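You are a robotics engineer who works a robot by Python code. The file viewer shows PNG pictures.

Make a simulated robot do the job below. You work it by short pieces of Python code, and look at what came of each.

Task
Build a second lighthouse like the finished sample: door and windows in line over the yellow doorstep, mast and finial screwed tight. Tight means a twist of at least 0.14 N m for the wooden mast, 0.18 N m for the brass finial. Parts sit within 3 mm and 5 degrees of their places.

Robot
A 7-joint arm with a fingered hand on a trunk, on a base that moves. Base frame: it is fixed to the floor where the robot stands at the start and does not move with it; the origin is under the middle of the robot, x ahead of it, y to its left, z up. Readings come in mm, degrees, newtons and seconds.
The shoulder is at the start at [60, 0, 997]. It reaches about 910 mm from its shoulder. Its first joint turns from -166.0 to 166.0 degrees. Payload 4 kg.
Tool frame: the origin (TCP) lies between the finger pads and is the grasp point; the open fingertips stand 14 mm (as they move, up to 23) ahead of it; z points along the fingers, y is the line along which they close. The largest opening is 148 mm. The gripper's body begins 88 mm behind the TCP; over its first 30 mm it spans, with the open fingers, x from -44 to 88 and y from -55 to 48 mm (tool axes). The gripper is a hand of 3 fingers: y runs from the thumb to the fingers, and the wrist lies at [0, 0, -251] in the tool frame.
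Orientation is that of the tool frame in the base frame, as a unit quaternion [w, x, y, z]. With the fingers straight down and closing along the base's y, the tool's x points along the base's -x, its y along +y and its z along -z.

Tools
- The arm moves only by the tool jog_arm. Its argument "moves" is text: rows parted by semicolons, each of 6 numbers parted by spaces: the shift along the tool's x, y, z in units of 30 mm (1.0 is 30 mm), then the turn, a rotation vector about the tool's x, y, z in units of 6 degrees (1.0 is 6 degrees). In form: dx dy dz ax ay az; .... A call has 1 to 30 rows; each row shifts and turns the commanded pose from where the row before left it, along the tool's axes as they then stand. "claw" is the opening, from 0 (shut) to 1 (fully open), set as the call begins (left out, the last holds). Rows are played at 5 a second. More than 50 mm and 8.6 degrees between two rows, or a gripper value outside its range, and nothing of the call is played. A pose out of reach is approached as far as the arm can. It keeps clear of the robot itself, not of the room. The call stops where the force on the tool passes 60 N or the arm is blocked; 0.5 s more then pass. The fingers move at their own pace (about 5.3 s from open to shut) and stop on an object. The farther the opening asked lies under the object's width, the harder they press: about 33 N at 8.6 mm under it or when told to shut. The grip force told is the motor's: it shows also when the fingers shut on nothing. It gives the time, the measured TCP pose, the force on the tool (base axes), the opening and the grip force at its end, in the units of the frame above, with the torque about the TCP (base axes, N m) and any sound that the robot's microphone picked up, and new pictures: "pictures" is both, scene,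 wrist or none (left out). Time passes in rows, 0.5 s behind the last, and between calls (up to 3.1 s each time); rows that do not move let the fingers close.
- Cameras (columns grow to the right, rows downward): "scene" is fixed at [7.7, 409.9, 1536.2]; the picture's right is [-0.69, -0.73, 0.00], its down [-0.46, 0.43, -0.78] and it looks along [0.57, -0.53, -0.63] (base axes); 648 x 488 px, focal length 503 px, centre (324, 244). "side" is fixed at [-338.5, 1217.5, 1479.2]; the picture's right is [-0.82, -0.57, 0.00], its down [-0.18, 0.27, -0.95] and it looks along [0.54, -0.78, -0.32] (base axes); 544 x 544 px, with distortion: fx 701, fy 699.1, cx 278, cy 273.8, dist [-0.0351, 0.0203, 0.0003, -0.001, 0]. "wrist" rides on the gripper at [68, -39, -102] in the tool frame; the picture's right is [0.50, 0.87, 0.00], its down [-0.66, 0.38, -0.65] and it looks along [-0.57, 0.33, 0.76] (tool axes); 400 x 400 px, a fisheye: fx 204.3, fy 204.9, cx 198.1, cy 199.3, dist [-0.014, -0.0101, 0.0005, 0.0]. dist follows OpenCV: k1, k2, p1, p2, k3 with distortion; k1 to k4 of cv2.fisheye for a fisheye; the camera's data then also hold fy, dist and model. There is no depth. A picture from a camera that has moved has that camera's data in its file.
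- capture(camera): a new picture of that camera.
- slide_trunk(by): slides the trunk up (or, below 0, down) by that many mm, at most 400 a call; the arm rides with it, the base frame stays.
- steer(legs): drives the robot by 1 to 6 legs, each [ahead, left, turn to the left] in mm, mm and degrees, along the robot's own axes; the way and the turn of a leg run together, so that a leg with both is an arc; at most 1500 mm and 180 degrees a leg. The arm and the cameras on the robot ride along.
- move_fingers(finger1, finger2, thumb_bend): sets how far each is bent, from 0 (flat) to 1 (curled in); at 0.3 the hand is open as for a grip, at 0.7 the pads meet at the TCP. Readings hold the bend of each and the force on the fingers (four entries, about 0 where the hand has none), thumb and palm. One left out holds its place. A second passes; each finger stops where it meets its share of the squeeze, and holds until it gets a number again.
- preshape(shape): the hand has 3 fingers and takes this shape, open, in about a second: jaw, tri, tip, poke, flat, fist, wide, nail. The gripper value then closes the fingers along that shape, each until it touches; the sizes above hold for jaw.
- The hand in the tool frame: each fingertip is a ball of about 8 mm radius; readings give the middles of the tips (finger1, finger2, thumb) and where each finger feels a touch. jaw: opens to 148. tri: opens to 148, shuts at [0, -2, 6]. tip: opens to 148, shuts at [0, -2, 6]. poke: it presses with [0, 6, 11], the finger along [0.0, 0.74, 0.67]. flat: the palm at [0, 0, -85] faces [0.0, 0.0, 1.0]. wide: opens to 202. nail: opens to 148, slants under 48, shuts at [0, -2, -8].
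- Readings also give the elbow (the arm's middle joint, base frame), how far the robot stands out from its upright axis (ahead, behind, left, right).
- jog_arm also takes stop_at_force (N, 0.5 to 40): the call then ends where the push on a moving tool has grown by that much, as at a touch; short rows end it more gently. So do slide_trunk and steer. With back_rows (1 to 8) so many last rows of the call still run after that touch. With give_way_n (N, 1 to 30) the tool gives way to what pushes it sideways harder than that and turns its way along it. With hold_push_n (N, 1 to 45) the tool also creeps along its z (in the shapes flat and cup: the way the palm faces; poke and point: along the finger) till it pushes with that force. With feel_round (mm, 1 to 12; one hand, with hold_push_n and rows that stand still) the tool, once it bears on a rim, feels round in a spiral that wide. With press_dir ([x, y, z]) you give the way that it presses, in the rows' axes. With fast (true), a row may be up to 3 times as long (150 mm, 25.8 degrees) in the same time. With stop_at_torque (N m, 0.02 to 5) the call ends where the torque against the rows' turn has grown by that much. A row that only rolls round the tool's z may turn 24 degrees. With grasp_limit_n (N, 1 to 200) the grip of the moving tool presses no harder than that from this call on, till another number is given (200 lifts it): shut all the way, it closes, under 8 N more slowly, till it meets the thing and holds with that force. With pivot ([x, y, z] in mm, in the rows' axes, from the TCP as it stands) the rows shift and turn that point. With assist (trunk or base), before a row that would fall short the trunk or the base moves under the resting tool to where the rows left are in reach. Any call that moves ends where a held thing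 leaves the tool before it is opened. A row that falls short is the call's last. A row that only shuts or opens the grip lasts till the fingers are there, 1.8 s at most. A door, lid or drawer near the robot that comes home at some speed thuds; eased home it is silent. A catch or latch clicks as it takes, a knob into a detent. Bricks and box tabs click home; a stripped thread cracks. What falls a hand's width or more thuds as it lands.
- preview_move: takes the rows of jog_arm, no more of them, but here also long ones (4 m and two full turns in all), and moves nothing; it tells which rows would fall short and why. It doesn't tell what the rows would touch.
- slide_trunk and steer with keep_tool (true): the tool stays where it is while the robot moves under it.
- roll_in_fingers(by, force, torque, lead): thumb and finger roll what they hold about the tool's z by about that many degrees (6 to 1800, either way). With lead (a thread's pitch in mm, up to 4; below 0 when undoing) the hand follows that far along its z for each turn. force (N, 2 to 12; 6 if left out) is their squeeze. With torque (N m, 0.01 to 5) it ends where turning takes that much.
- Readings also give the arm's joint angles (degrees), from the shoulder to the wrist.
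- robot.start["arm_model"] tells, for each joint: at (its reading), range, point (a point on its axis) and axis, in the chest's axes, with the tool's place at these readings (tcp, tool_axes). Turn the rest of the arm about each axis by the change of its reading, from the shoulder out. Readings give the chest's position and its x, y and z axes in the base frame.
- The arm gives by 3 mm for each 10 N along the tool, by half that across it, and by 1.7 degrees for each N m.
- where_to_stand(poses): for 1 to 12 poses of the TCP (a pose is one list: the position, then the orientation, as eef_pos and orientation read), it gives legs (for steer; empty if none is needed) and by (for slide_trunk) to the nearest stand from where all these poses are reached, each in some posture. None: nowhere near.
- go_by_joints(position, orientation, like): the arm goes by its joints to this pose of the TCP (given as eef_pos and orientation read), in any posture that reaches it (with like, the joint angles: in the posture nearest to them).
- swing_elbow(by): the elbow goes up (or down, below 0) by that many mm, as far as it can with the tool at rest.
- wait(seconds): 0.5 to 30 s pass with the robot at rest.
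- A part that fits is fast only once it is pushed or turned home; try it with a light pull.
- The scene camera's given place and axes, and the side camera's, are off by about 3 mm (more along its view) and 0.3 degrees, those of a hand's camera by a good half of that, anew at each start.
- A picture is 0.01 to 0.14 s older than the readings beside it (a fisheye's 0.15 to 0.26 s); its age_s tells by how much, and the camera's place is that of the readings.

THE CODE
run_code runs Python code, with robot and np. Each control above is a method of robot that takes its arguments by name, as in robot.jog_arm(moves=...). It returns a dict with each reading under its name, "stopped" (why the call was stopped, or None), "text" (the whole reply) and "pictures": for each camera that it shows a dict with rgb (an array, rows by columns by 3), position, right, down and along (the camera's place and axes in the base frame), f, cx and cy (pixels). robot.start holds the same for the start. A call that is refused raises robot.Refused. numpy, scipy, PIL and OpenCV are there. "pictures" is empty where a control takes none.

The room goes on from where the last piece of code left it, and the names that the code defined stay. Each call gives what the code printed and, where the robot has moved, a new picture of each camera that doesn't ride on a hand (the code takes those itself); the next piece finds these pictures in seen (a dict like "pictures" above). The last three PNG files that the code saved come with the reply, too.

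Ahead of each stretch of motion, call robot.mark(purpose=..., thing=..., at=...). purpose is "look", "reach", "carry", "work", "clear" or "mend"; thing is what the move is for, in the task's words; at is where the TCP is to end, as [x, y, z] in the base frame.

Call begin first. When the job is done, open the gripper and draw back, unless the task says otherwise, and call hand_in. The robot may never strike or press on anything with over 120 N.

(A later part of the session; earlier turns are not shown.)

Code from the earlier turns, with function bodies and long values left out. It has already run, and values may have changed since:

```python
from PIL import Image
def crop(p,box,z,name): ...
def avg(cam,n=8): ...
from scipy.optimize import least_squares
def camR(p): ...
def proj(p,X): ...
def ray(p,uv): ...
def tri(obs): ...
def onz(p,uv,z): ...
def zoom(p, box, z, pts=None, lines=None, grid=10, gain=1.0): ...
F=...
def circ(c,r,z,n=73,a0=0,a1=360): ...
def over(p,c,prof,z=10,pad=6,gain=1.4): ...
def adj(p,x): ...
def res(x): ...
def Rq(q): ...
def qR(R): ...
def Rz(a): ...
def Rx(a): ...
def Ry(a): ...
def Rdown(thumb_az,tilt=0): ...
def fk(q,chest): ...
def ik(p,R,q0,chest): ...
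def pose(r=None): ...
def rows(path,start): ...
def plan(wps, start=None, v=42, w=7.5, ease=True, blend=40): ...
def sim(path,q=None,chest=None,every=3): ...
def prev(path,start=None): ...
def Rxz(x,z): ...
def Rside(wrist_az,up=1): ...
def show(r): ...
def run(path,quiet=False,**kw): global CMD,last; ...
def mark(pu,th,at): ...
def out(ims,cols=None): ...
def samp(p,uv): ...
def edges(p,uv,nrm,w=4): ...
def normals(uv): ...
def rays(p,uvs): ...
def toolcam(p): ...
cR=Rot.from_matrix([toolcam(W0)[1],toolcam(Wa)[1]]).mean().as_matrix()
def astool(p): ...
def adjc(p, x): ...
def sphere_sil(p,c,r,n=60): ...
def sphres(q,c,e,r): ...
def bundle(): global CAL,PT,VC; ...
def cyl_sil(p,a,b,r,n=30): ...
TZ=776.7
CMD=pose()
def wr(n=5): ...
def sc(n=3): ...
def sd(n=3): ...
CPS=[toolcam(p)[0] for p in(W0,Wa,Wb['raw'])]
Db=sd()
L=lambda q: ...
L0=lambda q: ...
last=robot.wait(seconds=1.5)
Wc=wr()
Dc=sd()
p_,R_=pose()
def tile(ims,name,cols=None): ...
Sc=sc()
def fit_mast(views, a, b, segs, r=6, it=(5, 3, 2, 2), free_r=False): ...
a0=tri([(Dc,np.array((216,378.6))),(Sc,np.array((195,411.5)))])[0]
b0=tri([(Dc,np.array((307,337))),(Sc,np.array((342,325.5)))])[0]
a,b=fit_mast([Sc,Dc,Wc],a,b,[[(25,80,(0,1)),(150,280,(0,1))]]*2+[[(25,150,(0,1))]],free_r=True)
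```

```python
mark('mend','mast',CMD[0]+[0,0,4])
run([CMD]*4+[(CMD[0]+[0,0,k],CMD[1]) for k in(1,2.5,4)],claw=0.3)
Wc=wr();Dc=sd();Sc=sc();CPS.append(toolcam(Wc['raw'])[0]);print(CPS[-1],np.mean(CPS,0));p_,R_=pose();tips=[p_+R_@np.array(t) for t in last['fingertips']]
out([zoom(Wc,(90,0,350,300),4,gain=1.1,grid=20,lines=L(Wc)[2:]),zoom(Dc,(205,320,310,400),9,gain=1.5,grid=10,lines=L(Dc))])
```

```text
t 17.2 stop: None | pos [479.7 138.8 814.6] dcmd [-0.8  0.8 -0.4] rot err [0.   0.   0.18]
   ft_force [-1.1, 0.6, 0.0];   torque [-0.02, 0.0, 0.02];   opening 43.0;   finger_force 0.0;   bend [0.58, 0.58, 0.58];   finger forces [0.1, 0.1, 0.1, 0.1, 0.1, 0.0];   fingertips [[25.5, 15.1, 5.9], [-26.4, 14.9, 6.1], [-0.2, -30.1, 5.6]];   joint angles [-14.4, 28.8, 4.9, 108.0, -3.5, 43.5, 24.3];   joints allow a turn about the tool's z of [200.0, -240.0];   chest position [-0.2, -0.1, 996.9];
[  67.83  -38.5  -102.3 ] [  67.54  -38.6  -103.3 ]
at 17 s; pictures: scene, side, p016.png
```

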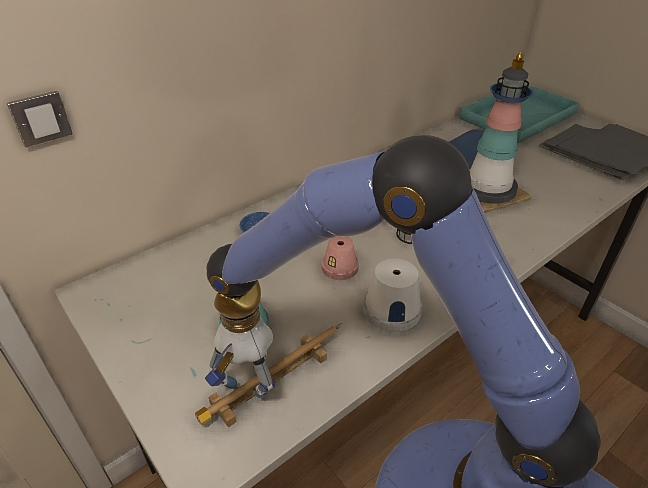

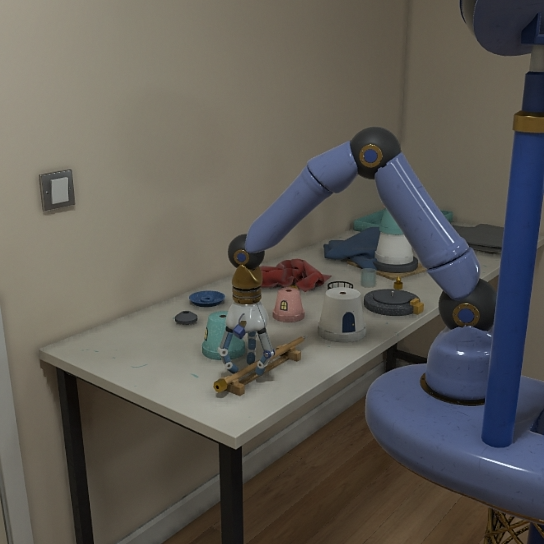

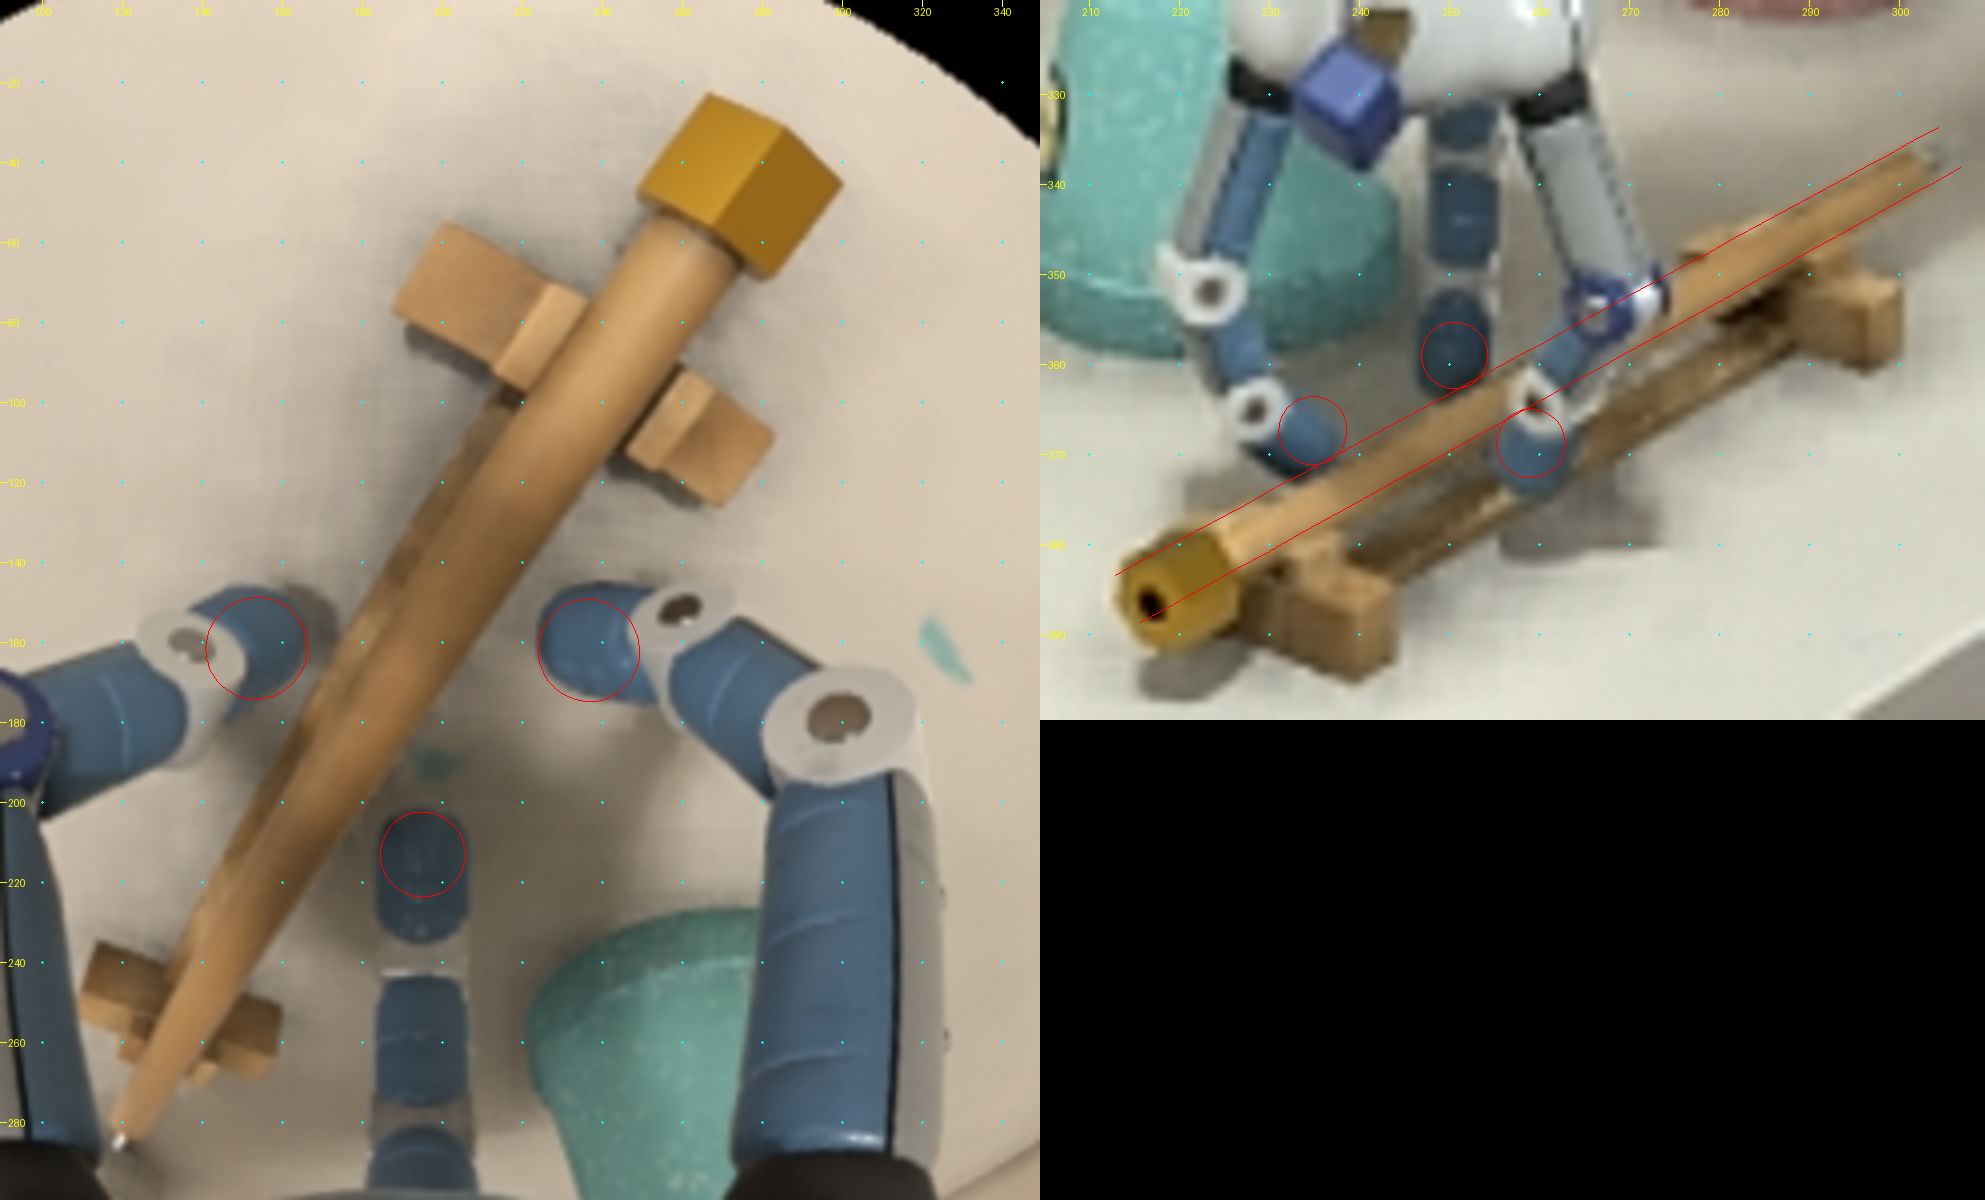

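```python
# mast outline points on the level of its axis
def lineup(q,a,b,r,segs):
    u=(b-a)/np.linalg.norm(b-a);o=[]
    for s in segs:
        S=cyl_sil(q,a+u*(s-3),a+u*(s+3),r,5);E=[edges(q,k,normals(k),3)[0].mean(0) for k in S];d=rays(q,E)
        m=d.sum(0);c=q['position']+m*(a[2]-q['position'][2])/m[2];n=np.cross(u,d[0]);n/=np.linalg.norm(n)
        o.append(c);print(s,(c-p_)@R_,'r',abs(n@(c-q['position'])).round(2))
    return np.array(o)
cs=lineup(Wc,np.array([480.,246,803.7]),np.array([464.5,-69,803.7]),7,[24,30,40,50,250,270])
```

```text
24 [83.09 -7.02 10.9 ] r 6.92
30 [77.09 -7.07 10.9 ] r 7.11
40 [67.07 -6.21 10.9 ] r 7.86
50 [57.02 -5.64 10.9 ] r 7.07
250 [-143.81   -3.63   10.9 ] r 7.24
270 [-163.35   -4.54   10.9 ] r 6.81
at 17 s; pictures: none, as the robot has not moved
```

```python
T=(CMD[0]+CMD[1]@[0,-6.0,2.0],CMD[1]@Rz(-0.67))
run(plan([T],v=6),grasp_limit_n=10)
last=robot.move_fingers(thumb_bend=0.685);show(last)
def look(box=(90,0,350,300),z=4):
    global Wc,p_,R_,tips
    Wc=wr();CPS.append(toolcam(Wc['raw'])[0]);p_,R_=pose();tips=[p_+R_@np.array(t) for t in last['fingertips']]
    return zoom(Wc,box,z,gain=1.1,grid=20,lines=[sphere_sil(Wc,t,8) for t in tips])
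im=look();Dc=sd();out([im,zoom(Dc,(205,320,310,400),9,gain=1.5,grid=10,lines=L(Dc))])
```

```text
t 18.0 stop: None | pos [474.  139.1 810.7] dcmd [-0.5  0.8 -2.3] rot err [-0.16  0.   -0.01]
   ft_force [0.3, 0.1, 0.0];   torque [-0.01, 0.0, 0.0];   opening 43.0;   finger_force 0.1;   bend [0.58, 0.58, 0.58];   finger forces [0.0, 0.0, 0.0, 0.0, 0.0, 0.0];   fingertips [[25.5, 15.1, 5.9], [-26.4, 14.9, 6.1], [-0.2, -30.1, 5.6]];   joint angles [-14.6, 28.4, 5.0, 109.2, -3.6, 42.6, 24.3];   joints allow a turn about the tool's z of [200.0, -240.0];   chest position [-0.2, -0.1, 996.9];
t 19.3 stop: None | pos [474.1 139.2 810.6] dcmd [-0.4  0.9 -2.4] rot err [-0.08  0.08 -0.01]
   ft_force [-0.1, -0.4, 0.8];   mean force [-0.06, 0.14, 0.13];   torque [-0.01, 0.02, 0.0];   opening 23.4;   finger_force 1.1;   bend [0.58, 0.58, 0.68];   finger forces [0.4, 0.3, 0.1, 0.0, 1.0, 0.1];   fingertips [[25.5, 15.1, 5.9], [-26.4, 14.9, 6.1], [0.0, -12.7, 7.2]];   touch [[26.3, 9.0, 6.1], None, [0.3, -6.6, 6.3]];   joint angles [-14.5, 28.4, 5.0, 109.2, -3.6, 42.6, 24.2];   chest position [-0.2, -0.1, 996.9];
at 19 s; pictures: scene, side, p017.png
```

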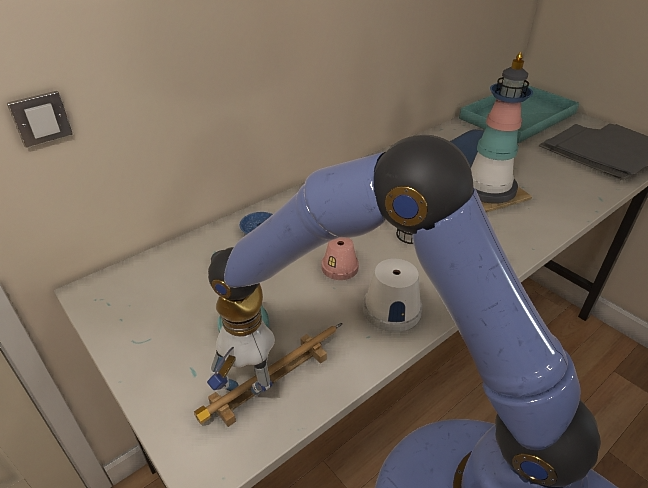

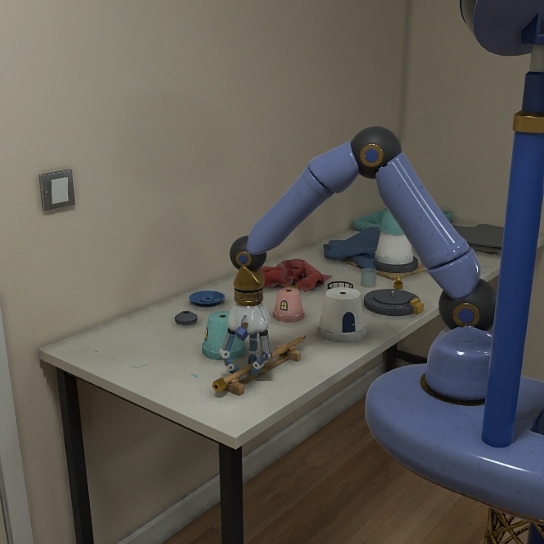

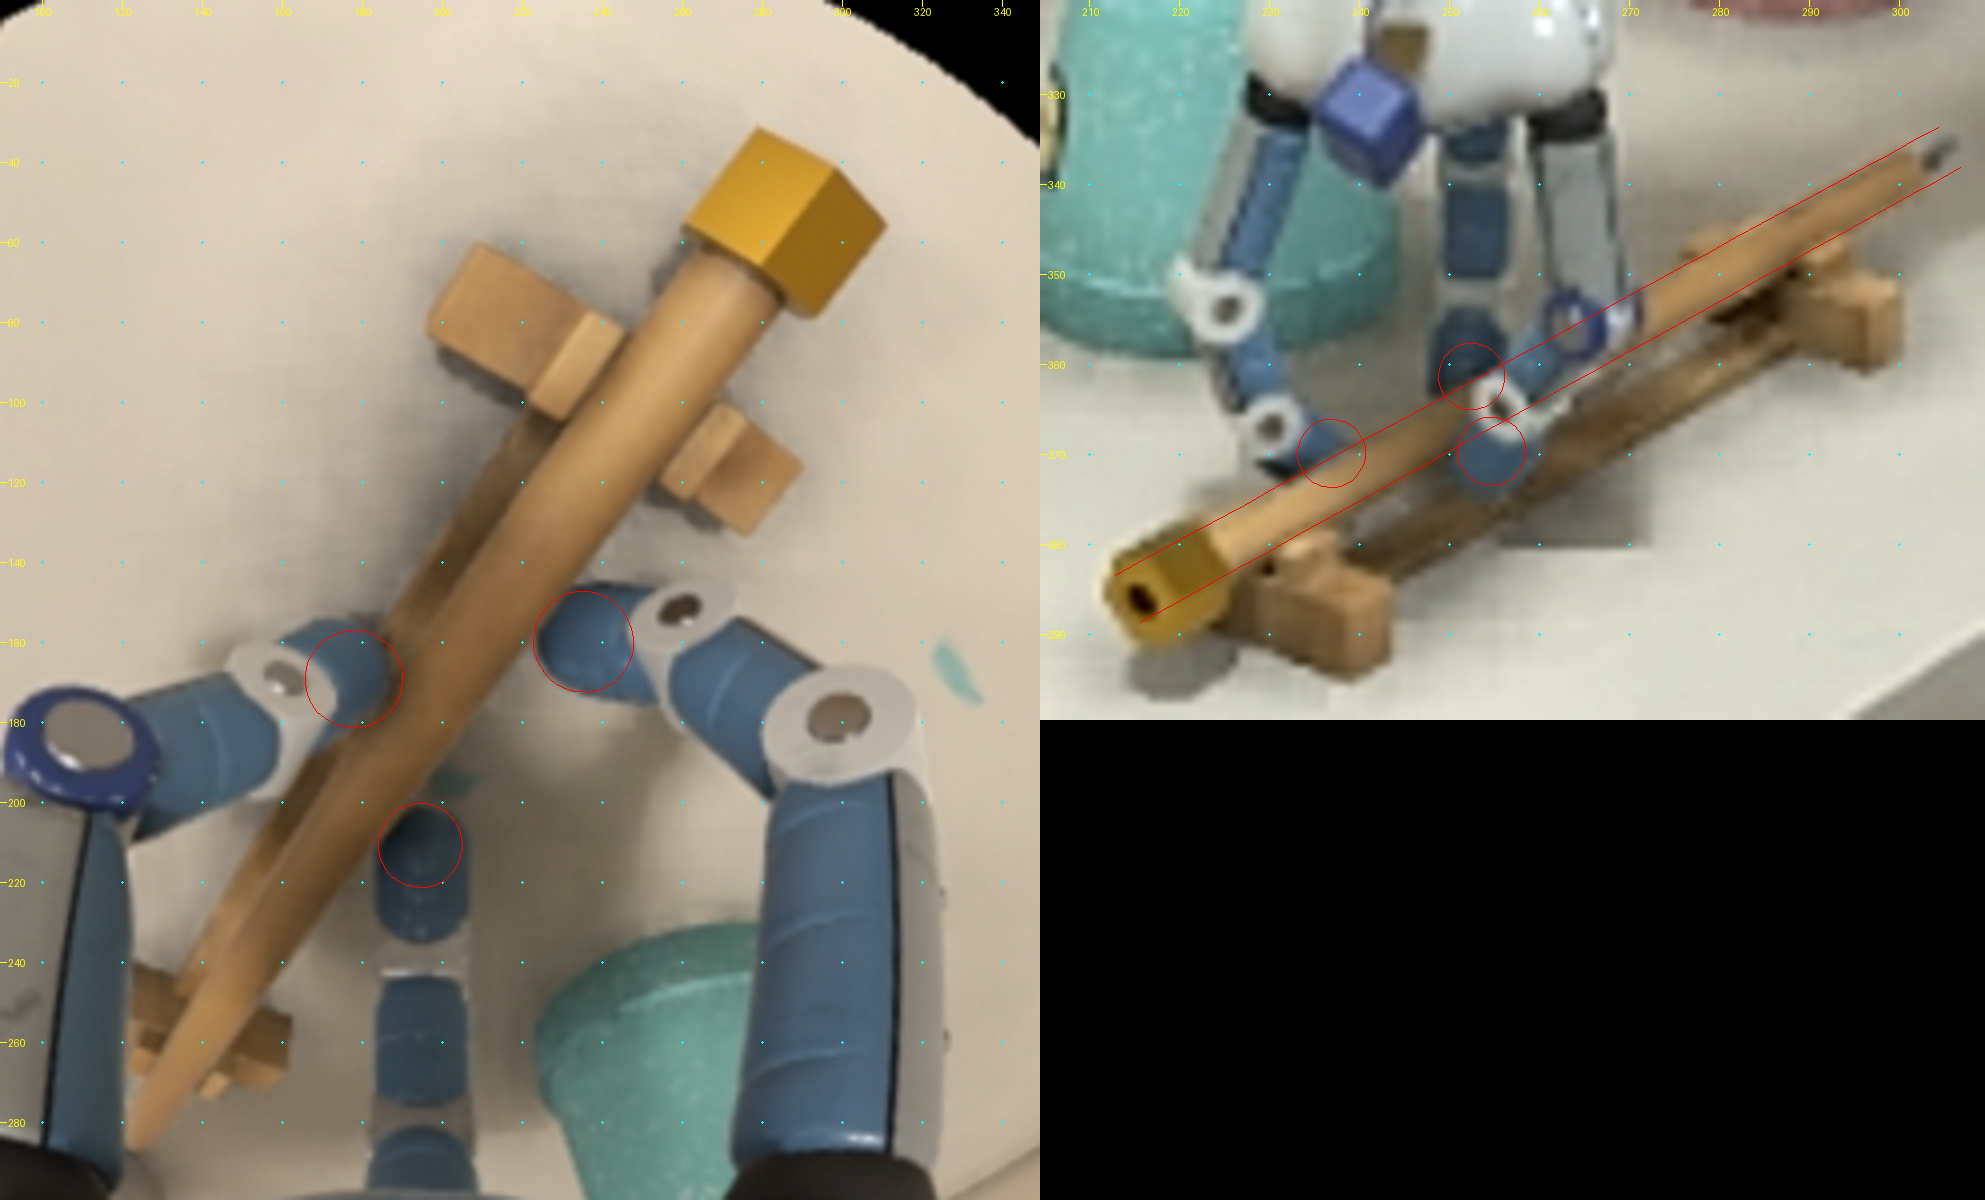

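```python
last=robot.move_fingers(thumb_bend=0.715);show(last)
im=look();out([im])
```

```text
t 20.2 stop: None | pos [474.  139.2 810.9] dcmd [-0.5  0.9 -2.1] rot err [-0.16  0.   -0.01]
   ft_force [-0.6, -0.3, 0.4];   mean force [-0.04, 0.0, 0.17];   torque [-0.04, -0.03, -0.03];   opening 22.1;   finger_force 4.3;   bend [0.57, 0.57, 0.7];   finger forces [2.6, 2.0, 0.0, 0.0, 5.0, 0.0];   fingertips [[26.0, 17.8, 7.1], [-26.7, 17.5, 6.0], [-0.1, -7.4, 7.0]];   touch [[26.0, 11.6, 5.9], [-25.2, 10.2, 5.9], [0.2, -1.7, 5.7]];   joint angles [-14.5, 28.4, 5.0, 109.2, -3.6, 42.6, 24.3];   chest position [-0.3, -0.1, 996.9];
at 20 s; pictures: scene, side, p018.png
```

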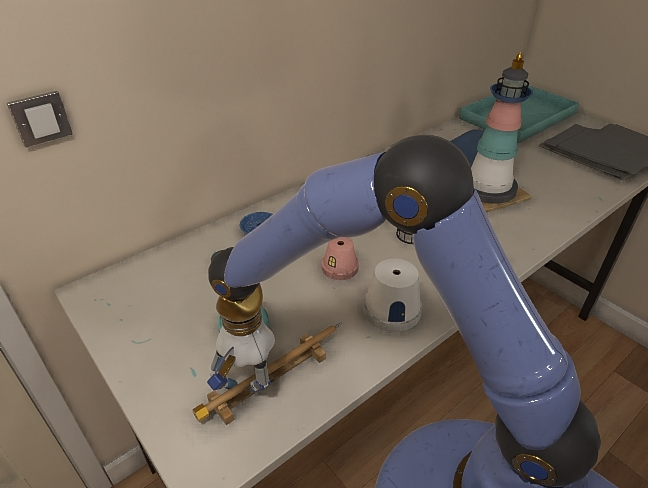

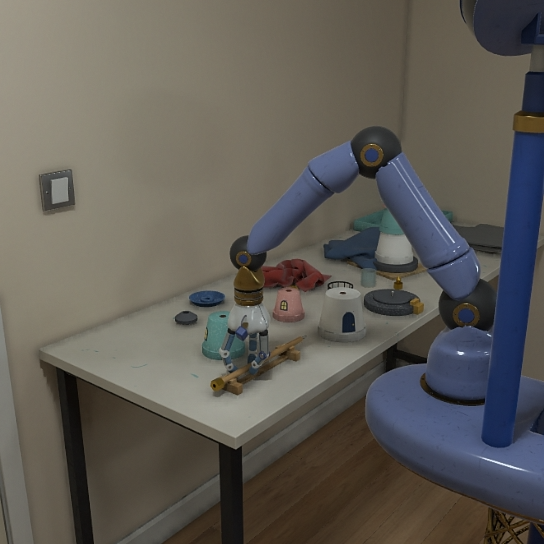

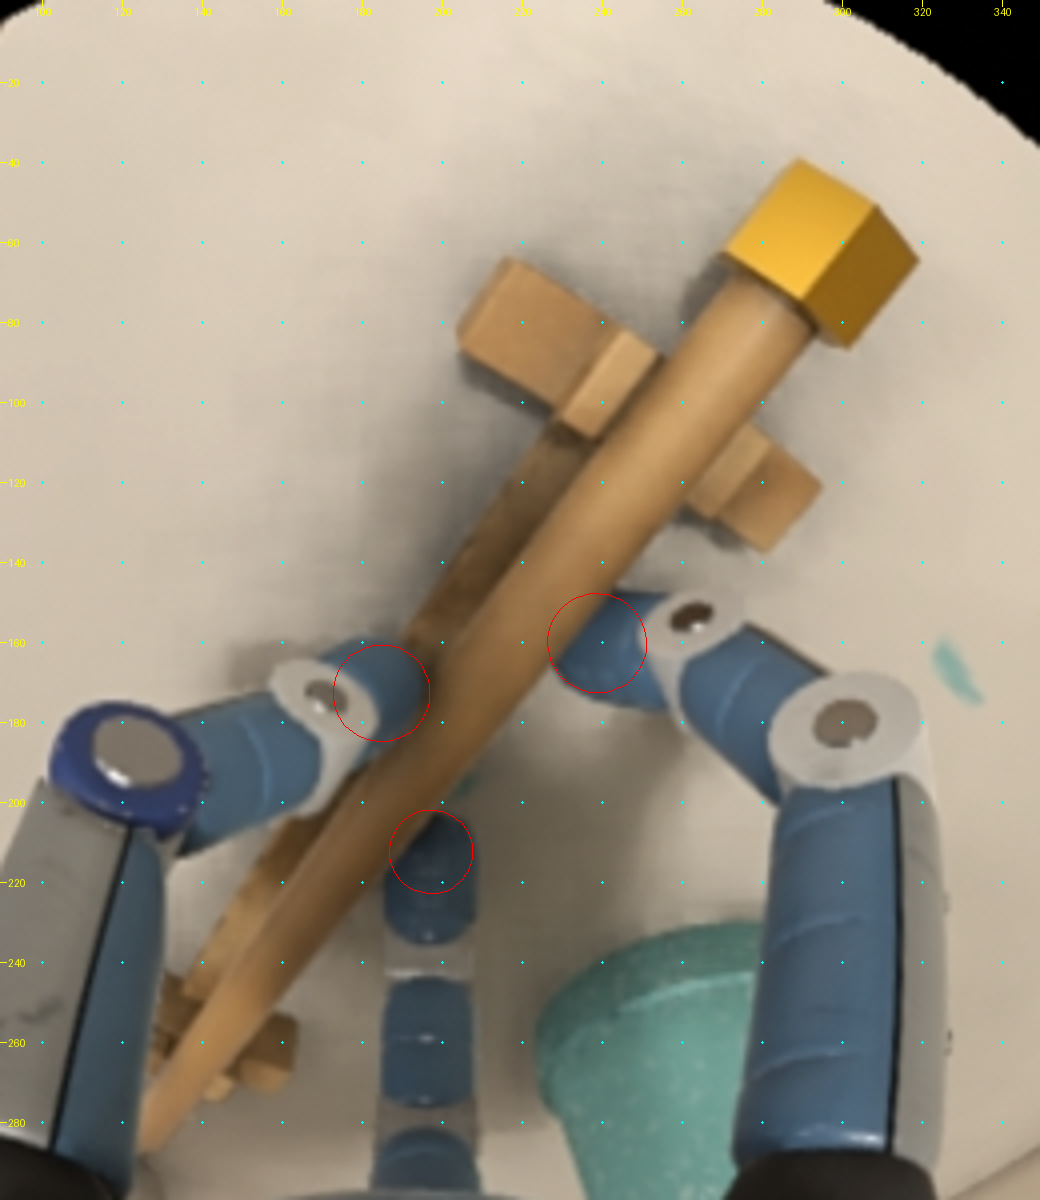

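```python
B=np.array([414,-424.5,0.]);ch=np.array(last['chest position']);q0=np.array(last['joint angles'])
Rh=Rside(206,-1);Ph=B+[0,0,852]-Rh@[107,4.6,6]
Pl=CMD[0]+[0,0,110]
qa,e=ik(Pl,CMD[1],q0,ch);qb,e2=ik(Ph+[0,0,35],Rh,np.array([55,50,-15,80,-70,-100,-55.]),ch);print(qa,qb,e,e2)
W_=[]
for t in np.linspace(0,1,9)[1:-1]:
    q=qa+(qb-qa)*t+np.sin(np.pi*t)*np.array([0,-21,0,18,0,0,0]);p,R,pts,_=fk(q,ch);W_.append((p,R))
P=plan([(Pl,CMD[1])]+W_+[(Ph+[0,0,35],Rh),(Ph,Rh)],v=44,w=7.8,blend=60);print(len(P))
for p,R in P[::2]: print(p.round(),'nut',(p+R@[107,0,6]).round(),'tip',(p+R@[-210,0,6]).round(),'wrist',(p+R@[0,0,-251]).round())
prev(P);sim(P,every=3)
```

```text
[-13.88  18.26   5.58 102.14  -2.03  59.7   22.95] [  63.54   53.7   -21.73   79.11  -85.37 -110.98  -41.88] 0.005535909388624663 0.0058490426921198714
29
[475. 138. 826.] nut [480. 245. 820.] tip [464. -71. 820.] wrist [ 475.  138. 1077.]
[476. 136. 890.] nut [482. 243. 884.] tip [466. -74. 884.] wrist [ 476.  136. 1141.]
[506.  99. 931.] nut [511. 206. 922.] tip [ 500. -111.  931.] wrist [ 474.  107. 1180.]
[555.  37. 946.] nut [559. 143. 933.] tip [ 552. -173.  956.] wrist [ 472.   55. 1182.]
[593. -29. 970.] nut [596.  75. 948.] tip [ 596. -237.  999.] wrist [ 466.    6. 1184.]
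[ 622.  -97. 1001.] nut [625.   4. 968.] tip [ 627. -301. 1053.] wrist [ 456.  -48. 1183.]
[ 639. -166. 1039.] nut [642. -71. 990.] tip [ 647. -358. 1125.] wrist [ 442. -103. 1180.]
[ 645. -229. 1074.] nut [ 649. -144. 1009.] tip [ 653. -401. 1195.] wrist [ 425. -162. 1173.]
[ 640. -285. 1103.] nut [ 646. -214. 1023.] tip [ 647. -429. 1256.] wrist [ 404. -223. 1161.]
[ 625. -333. 1118.] nut [ 630. -279. 1025.] tip [ 631. -441. 1297.] wrist [ 379. -288. 1145.]
[ 596. -373. 1112.] nut [ 601. -338. 1011.] tip [ 605. -442. 1310.] wrist [ 346. -359. 1120.]
[ 548. -405. 1082.] nut [ 552. -388.  977.] tip [ 558. -438. 1290.] wrist [ 298. -433. 1083.]
[ 486. -423. 1041.] nut [ 490. -417.  934.] tip [ 495. -431. 1250.] wrist [ 245. -494. 1041.]
[ 415. -431.  988.] nut [ 420. -428.  881.] tip [ 421. -429. 1198.] wrist [ 188. -538.  988.]
[ 411. -431.  959.] nut [ 416. -429.  852.] tip [ 416. -429. 1169.] wrist [ 185. -541.  959.]
every row is in reach
fingertips at the last pose, as now bent (base frame): [[407.0, -411.0, 930.0], [407.0, -413.0, 982.0], [419.0, -435.0, 956.0]]
0 [475. 138. 826.] [-14.  27.   5. 109.  -3.  45.  24.] 0.0 elbow [ 238.   49. 1281.]
3 [487. 123. 916.] [-13.  19.   5. 103.  -3.  57.  21.] 0.0 elbow [ 199.   34. 1304.]
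6 [555.  37. 946.] [ -7.  14.   0. 106. -10.  42.  15.] 0.0 elbow [ 178.   15. 1314.]
9 [609. -63. 985.] [ -1.  12.  -5. 109. -18.  23.   7.] 0.0 elbow [ 166.   -1. 1319.]
12 [ 639. -166. 1039.] [ 10.  11.  -6. 111. -25.   3.  -4.] 0.0 elbow [ 160.  -21. 1320.]
15 [ 644. -258. 1090.] [ 23.  14.  -6. 110. -40. -20.  -8.] 0.0 elbow [ 163.  -49. 1316.]
18 [ 625. -333. 1118.] [ 33.  20. -11. 106. -52. -44. -17.] 0.0 elbow [ 179.  -86. 1302.]
21 [ 575. -391. 1100.] [ 45.  30. -15.  99. -65. -70. -27.] 0.0 elbow [ 194. -148. 1270.]
24 [ 486. -423. 1041.] [ 58.  44. -17.  87. -79. -95. -36.] 0.0 elbow [ 188. -225. 1216.]
27 [ 411. -431.  972.] [  66.   55.  -17.   79.  -88. -108.  -44.] 0.0 elbow [ 168. -276. 1160.]
28 [ 411. -431.  959.] [  67.   57.  -16.   79.  -89. -108.  -46.] 0.0 elbow [ 169. -280. 1153.]
at 20 s; pictures: scene, side
```

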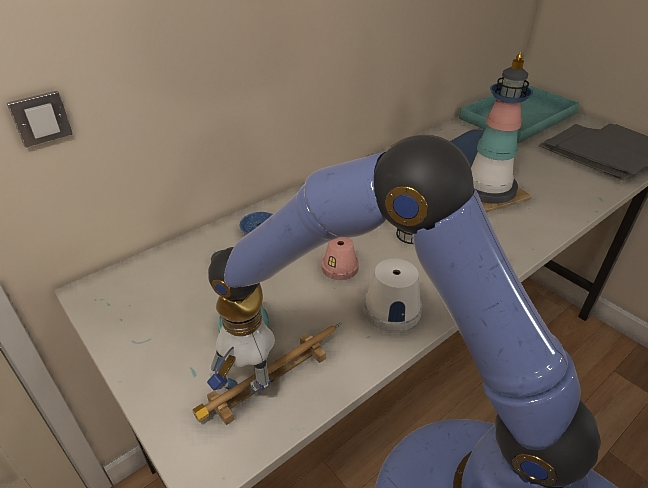

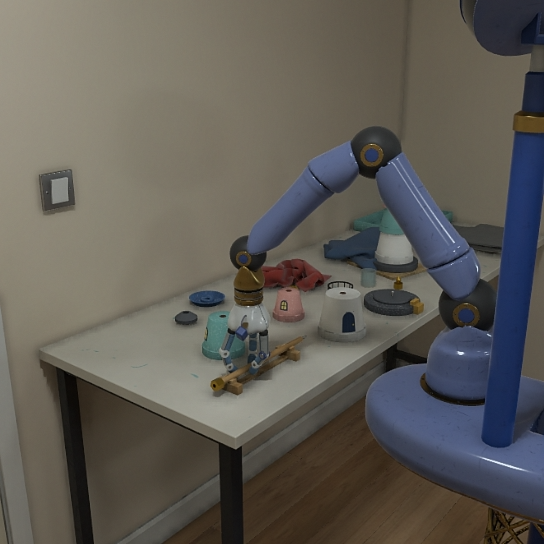

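```python
mark('carry','mast',Ph-[0,0,35])
run(P)
im=look((0,0,400,400),3);out(im)
```

```text
t 26.4 stop: None | pos [ 408.3 -429.   956.7] dcmd [-2.3  2.3 -2.3] rot err [ 0.02 -0.08 -0.34]
   ft_force [-0.2, -0.8, -0.3];   torque [0.0, -0.01, -0.01];   opening 22.1;   finger_force 4.3;   bend [0.57, 0.57, 0.7];   finger forces [2.2, 2.3, 0.0, 0.0, 4.5, 0.1];   fingertips [[26.0, 17.8, 7.1], [-25.9, 17.7, 5.4], [-0.1, -7.4, 7.0]];   touch [[26.5, 11.7, 5.6], [-26.9, 12.3, 5.6], [-0.1, -2.4, 6.0]];   joint angles [72.4, 55.5, -7.4, 79.7, -94.5, -103.1, -46.1];   joints allow a turn about the tool's z of [210.0, -120.0];   chest position [-0.2, -0.3, 996.9];
at 26 s; pictures: scene, side, p019.png
```

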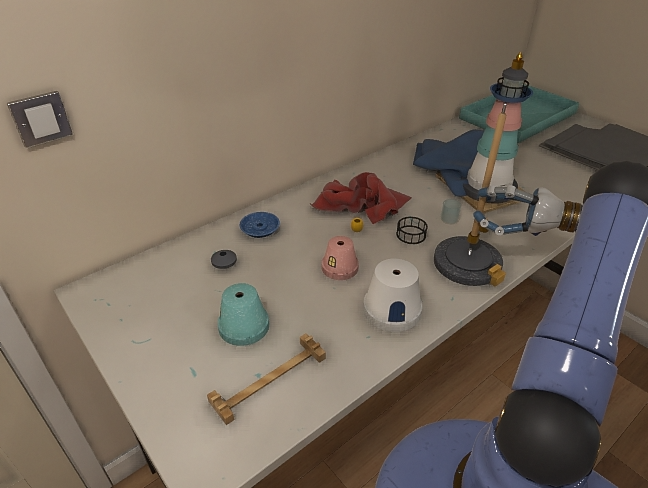

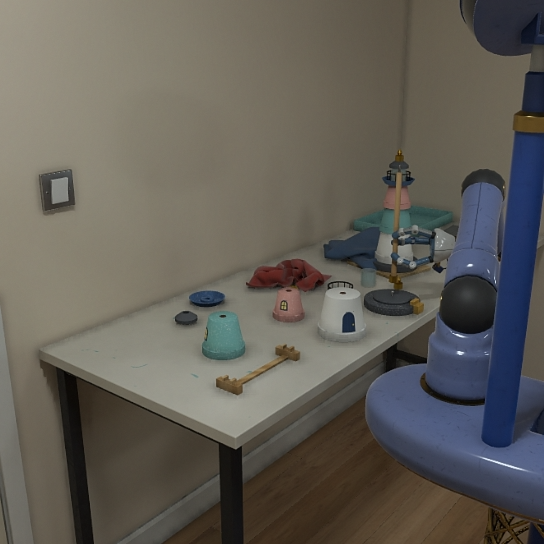

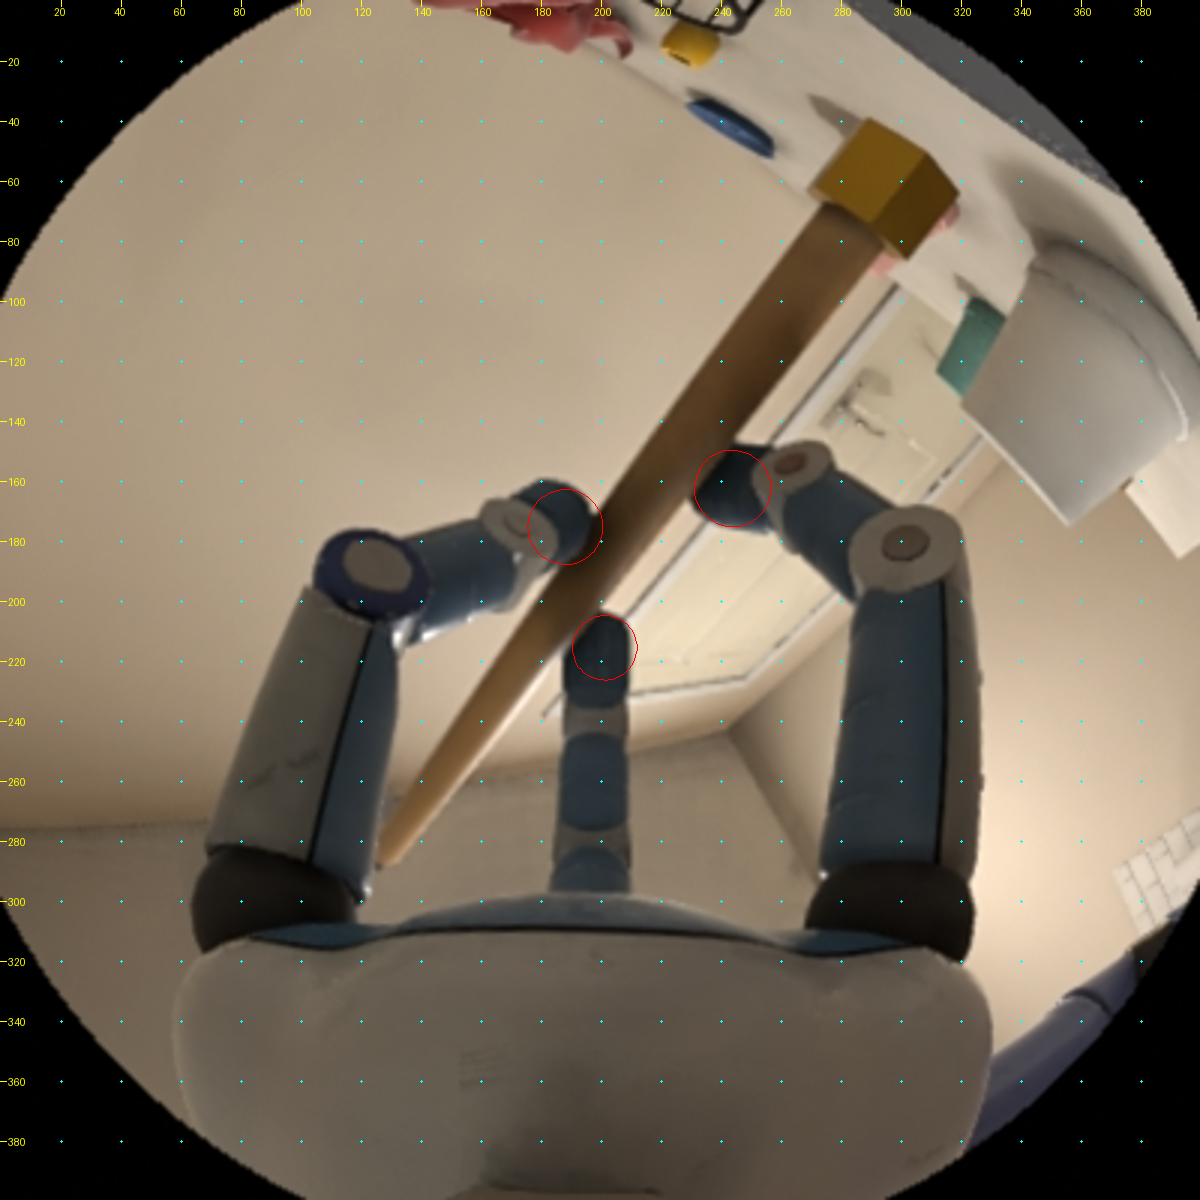

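```python
Sc=sc();Dc=sd();Wm1=Wc
a=p_+R_@[107,4.6,6];b=p_+R_@[-209,4.6,6]
SEG=[[(24,60,(0,1)),(150,285,(0,1))],[(24,60,(0,1)),(150,285,(0,1))],[(24,70,(0,1)),(120,240,(0,)),(150,240,(1,))]]
a,b=fit_mast([Sc,Dc,Wc],a,b,SEG,r=7,free_r=True)
print(a,b,(a-p_)@R_,(b-p_)@R_)
def fit_circles(views,x0,model,sel,it=(3,2,1.5,1.5),prior=None,gmin=2):
    # model(x)-> list of (centre xyz, r); sel[view]= list of (circle index, az0, az1) relative to the camera's azimuth
    x=np.array(x0,float)
    for w in it:
        E=[]
        for q,sl in zip(views,sel):
            for i,a0,a1 in sl:
                c,r=model(x)[i];d=q['position']-c;az=np.degrees(np.arctan2(d[1],d[0]));n=max(4,int((a1-a0)/5))
                uv=proj(q,circ(c,r,c[2],n,az+a0,az+a1));nr=normals(uv);e,g,o=edges(q,uv,nr,w);E.append((q,i,az+a0,az+a1,n,e,nr,g>gmin))
        def res(x):
            m=model(x);o=[(((proj(q,circ(m[i][0],m[i][1],m[i][0][2],n,a0,a1))-e)*nr).sum(1))[k]/.3 for q,i,a0,a1,n,e,nr,k in E]
            return np.r_[np.concatenate(o),(x-x0)/(np.array(prior) if prior is not None else 10)]
        npri=len(x)
        def loss(z):
            rho=np.array([np.log1p(z),1/(1+z),-1/(1+z)**2]);rho[:,-npri:]=[z[-npri:],np.ones(npri),np.zeros(npri)];return rho
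        s=least_squares(res,x,loss=loss);x=s.x
    print('fit',x,'med res px %.2f'%(.3*np.median(np.abs(s.fun))));return x
bm=lambda x:[(np.array([x[0],x[1],TZ]),x[2]),(np.array([x[0],x[1],x[3]]),x[2])]
xb=fit_circles([VC['S'],VC['D'],VC['W']],[414.5,-425,75,TZ+20],bm,[[(0,-80,30),(1,110,260)],[(0,-80,30),(1,130,260)],[(1,-170,-100)]])
print([onz(VC['S'],F['stud']['S'],z) for z in(816,818,820)])
ax=lambda q:[proj(q,np.linspace(a+(a-b)*.16,b,20))]
out([zoom(Sc,(440,95,520,280),6,gain=1.3,lines=cyl_sil(Sc,a,b,7)+ax(Sc),pts=proj(Sc,[a,[xb[0],xb[1],818]])),zoom(Dc,(365,160,425,310),7,gain=1.4,lines=cyl_sil(Dc,a,b,7)+ax(Dc)),zoom(Wc,(110,0,350,300),3,lines=cyl_sil(Wc,a,b,7),grid=0)])
```

```text
fit r 6.76 med res 0.40
[ 412.94 -422.45  849.71] [ 412.72 -423.8  1165.71] [107.     3.93   6.87] [-209.      2.71    6.53]
fit [ 416.01 -427.29   74.24  798.44] med res px 0.10
[array([ 415.45, -427.81,  816.  ]), array([ 414.31, -425.49,  818.  ]), array([ 413.18, -423.17,  820.  ])]
at 26 s; pictures: p020.png
```

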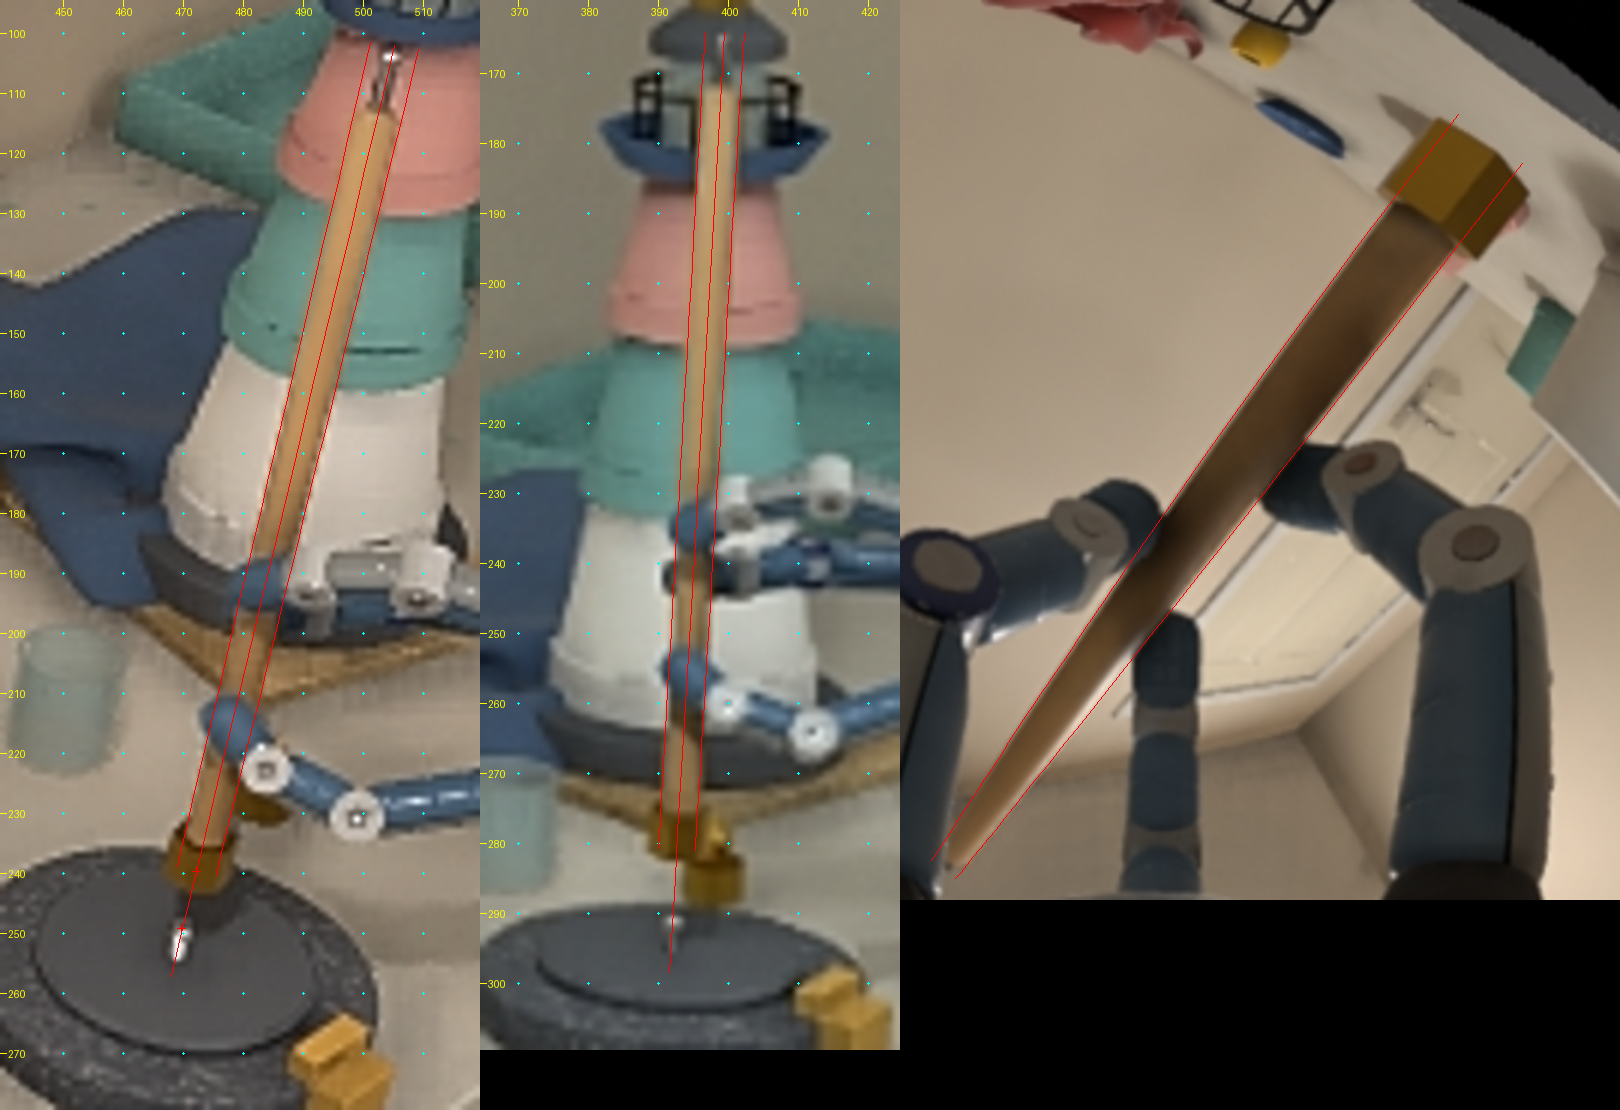

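```python
T=(CMD[0]+[2.4,-5,-25],CMD[1]);run(plan([T],v=12))
im=look((260,0,370,100),9);Sc=sc();Wm2=Wc
def tcp(q): # TCP pose as the wrist camera's data give it
    R=camR(q['raw']).T@cR;return q['raw']['position']-R@np.mean(CPS,0),R
pc,Rc=tcp(Wc);print(pc,np.mean(CPS,0))
a=pc+Rc@[106,4.5,6.5];b=pc+Rc@[-210,4,6.5];a,b=fit_mast([Sc,Wc],a,b,[SEG[0],SEG[2]],r=6.8,free_r=True);print(a,b)
out([zoom(Wc,(260,0,370,100),9,gain=1.3,lines=ax(Wc)),zoom(Sc,(450,215,495,275),14,gain=1.4,lines=ax(Sc))])
```

```text
t 27.7 stop: None | pos [ 411.1 -435.7  930.2] dcmd [-1.9  0.6 -3.8] rot err [ 0.1  -0.06 -0.11]
   ft_force [0.5, 0.4, -0.7];   torque [0.0, 0.01, -0.01];   opening 22.1;   finger_force 4.3;   bend [0.57, 0.57, 0.7];   finger forces [2.1, 2.3, 0.0, 0.0, 4.5, 0.1];   fingertips [[26.0, 17.8, 7.1], [-25.9, 17.7, 5.4], [-0.1, -7.4, 7.0]];   touch [[26.9, 12.2, 6.3], [-26.0, 12.0, 6.4], [0.5, -2.6, 6.1]];   joint angles [72.5, 59.5, -7.4, 76.9, -94.4, -102.9, -47.3];   joints allow a turn about the tool's z of [210.0, -120.0];   chest position [-0.3, -0.5, 996.9];
[ 413.15 -434.7   931.94] [  67.17  -38.6  -102.97]
fit r 6.79 med res 0.31
[ 414.91 -428.05  825.96] [ 415.79 -429.86 1141.95]
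at 28 s; pictures: scene, side, p021.png
```

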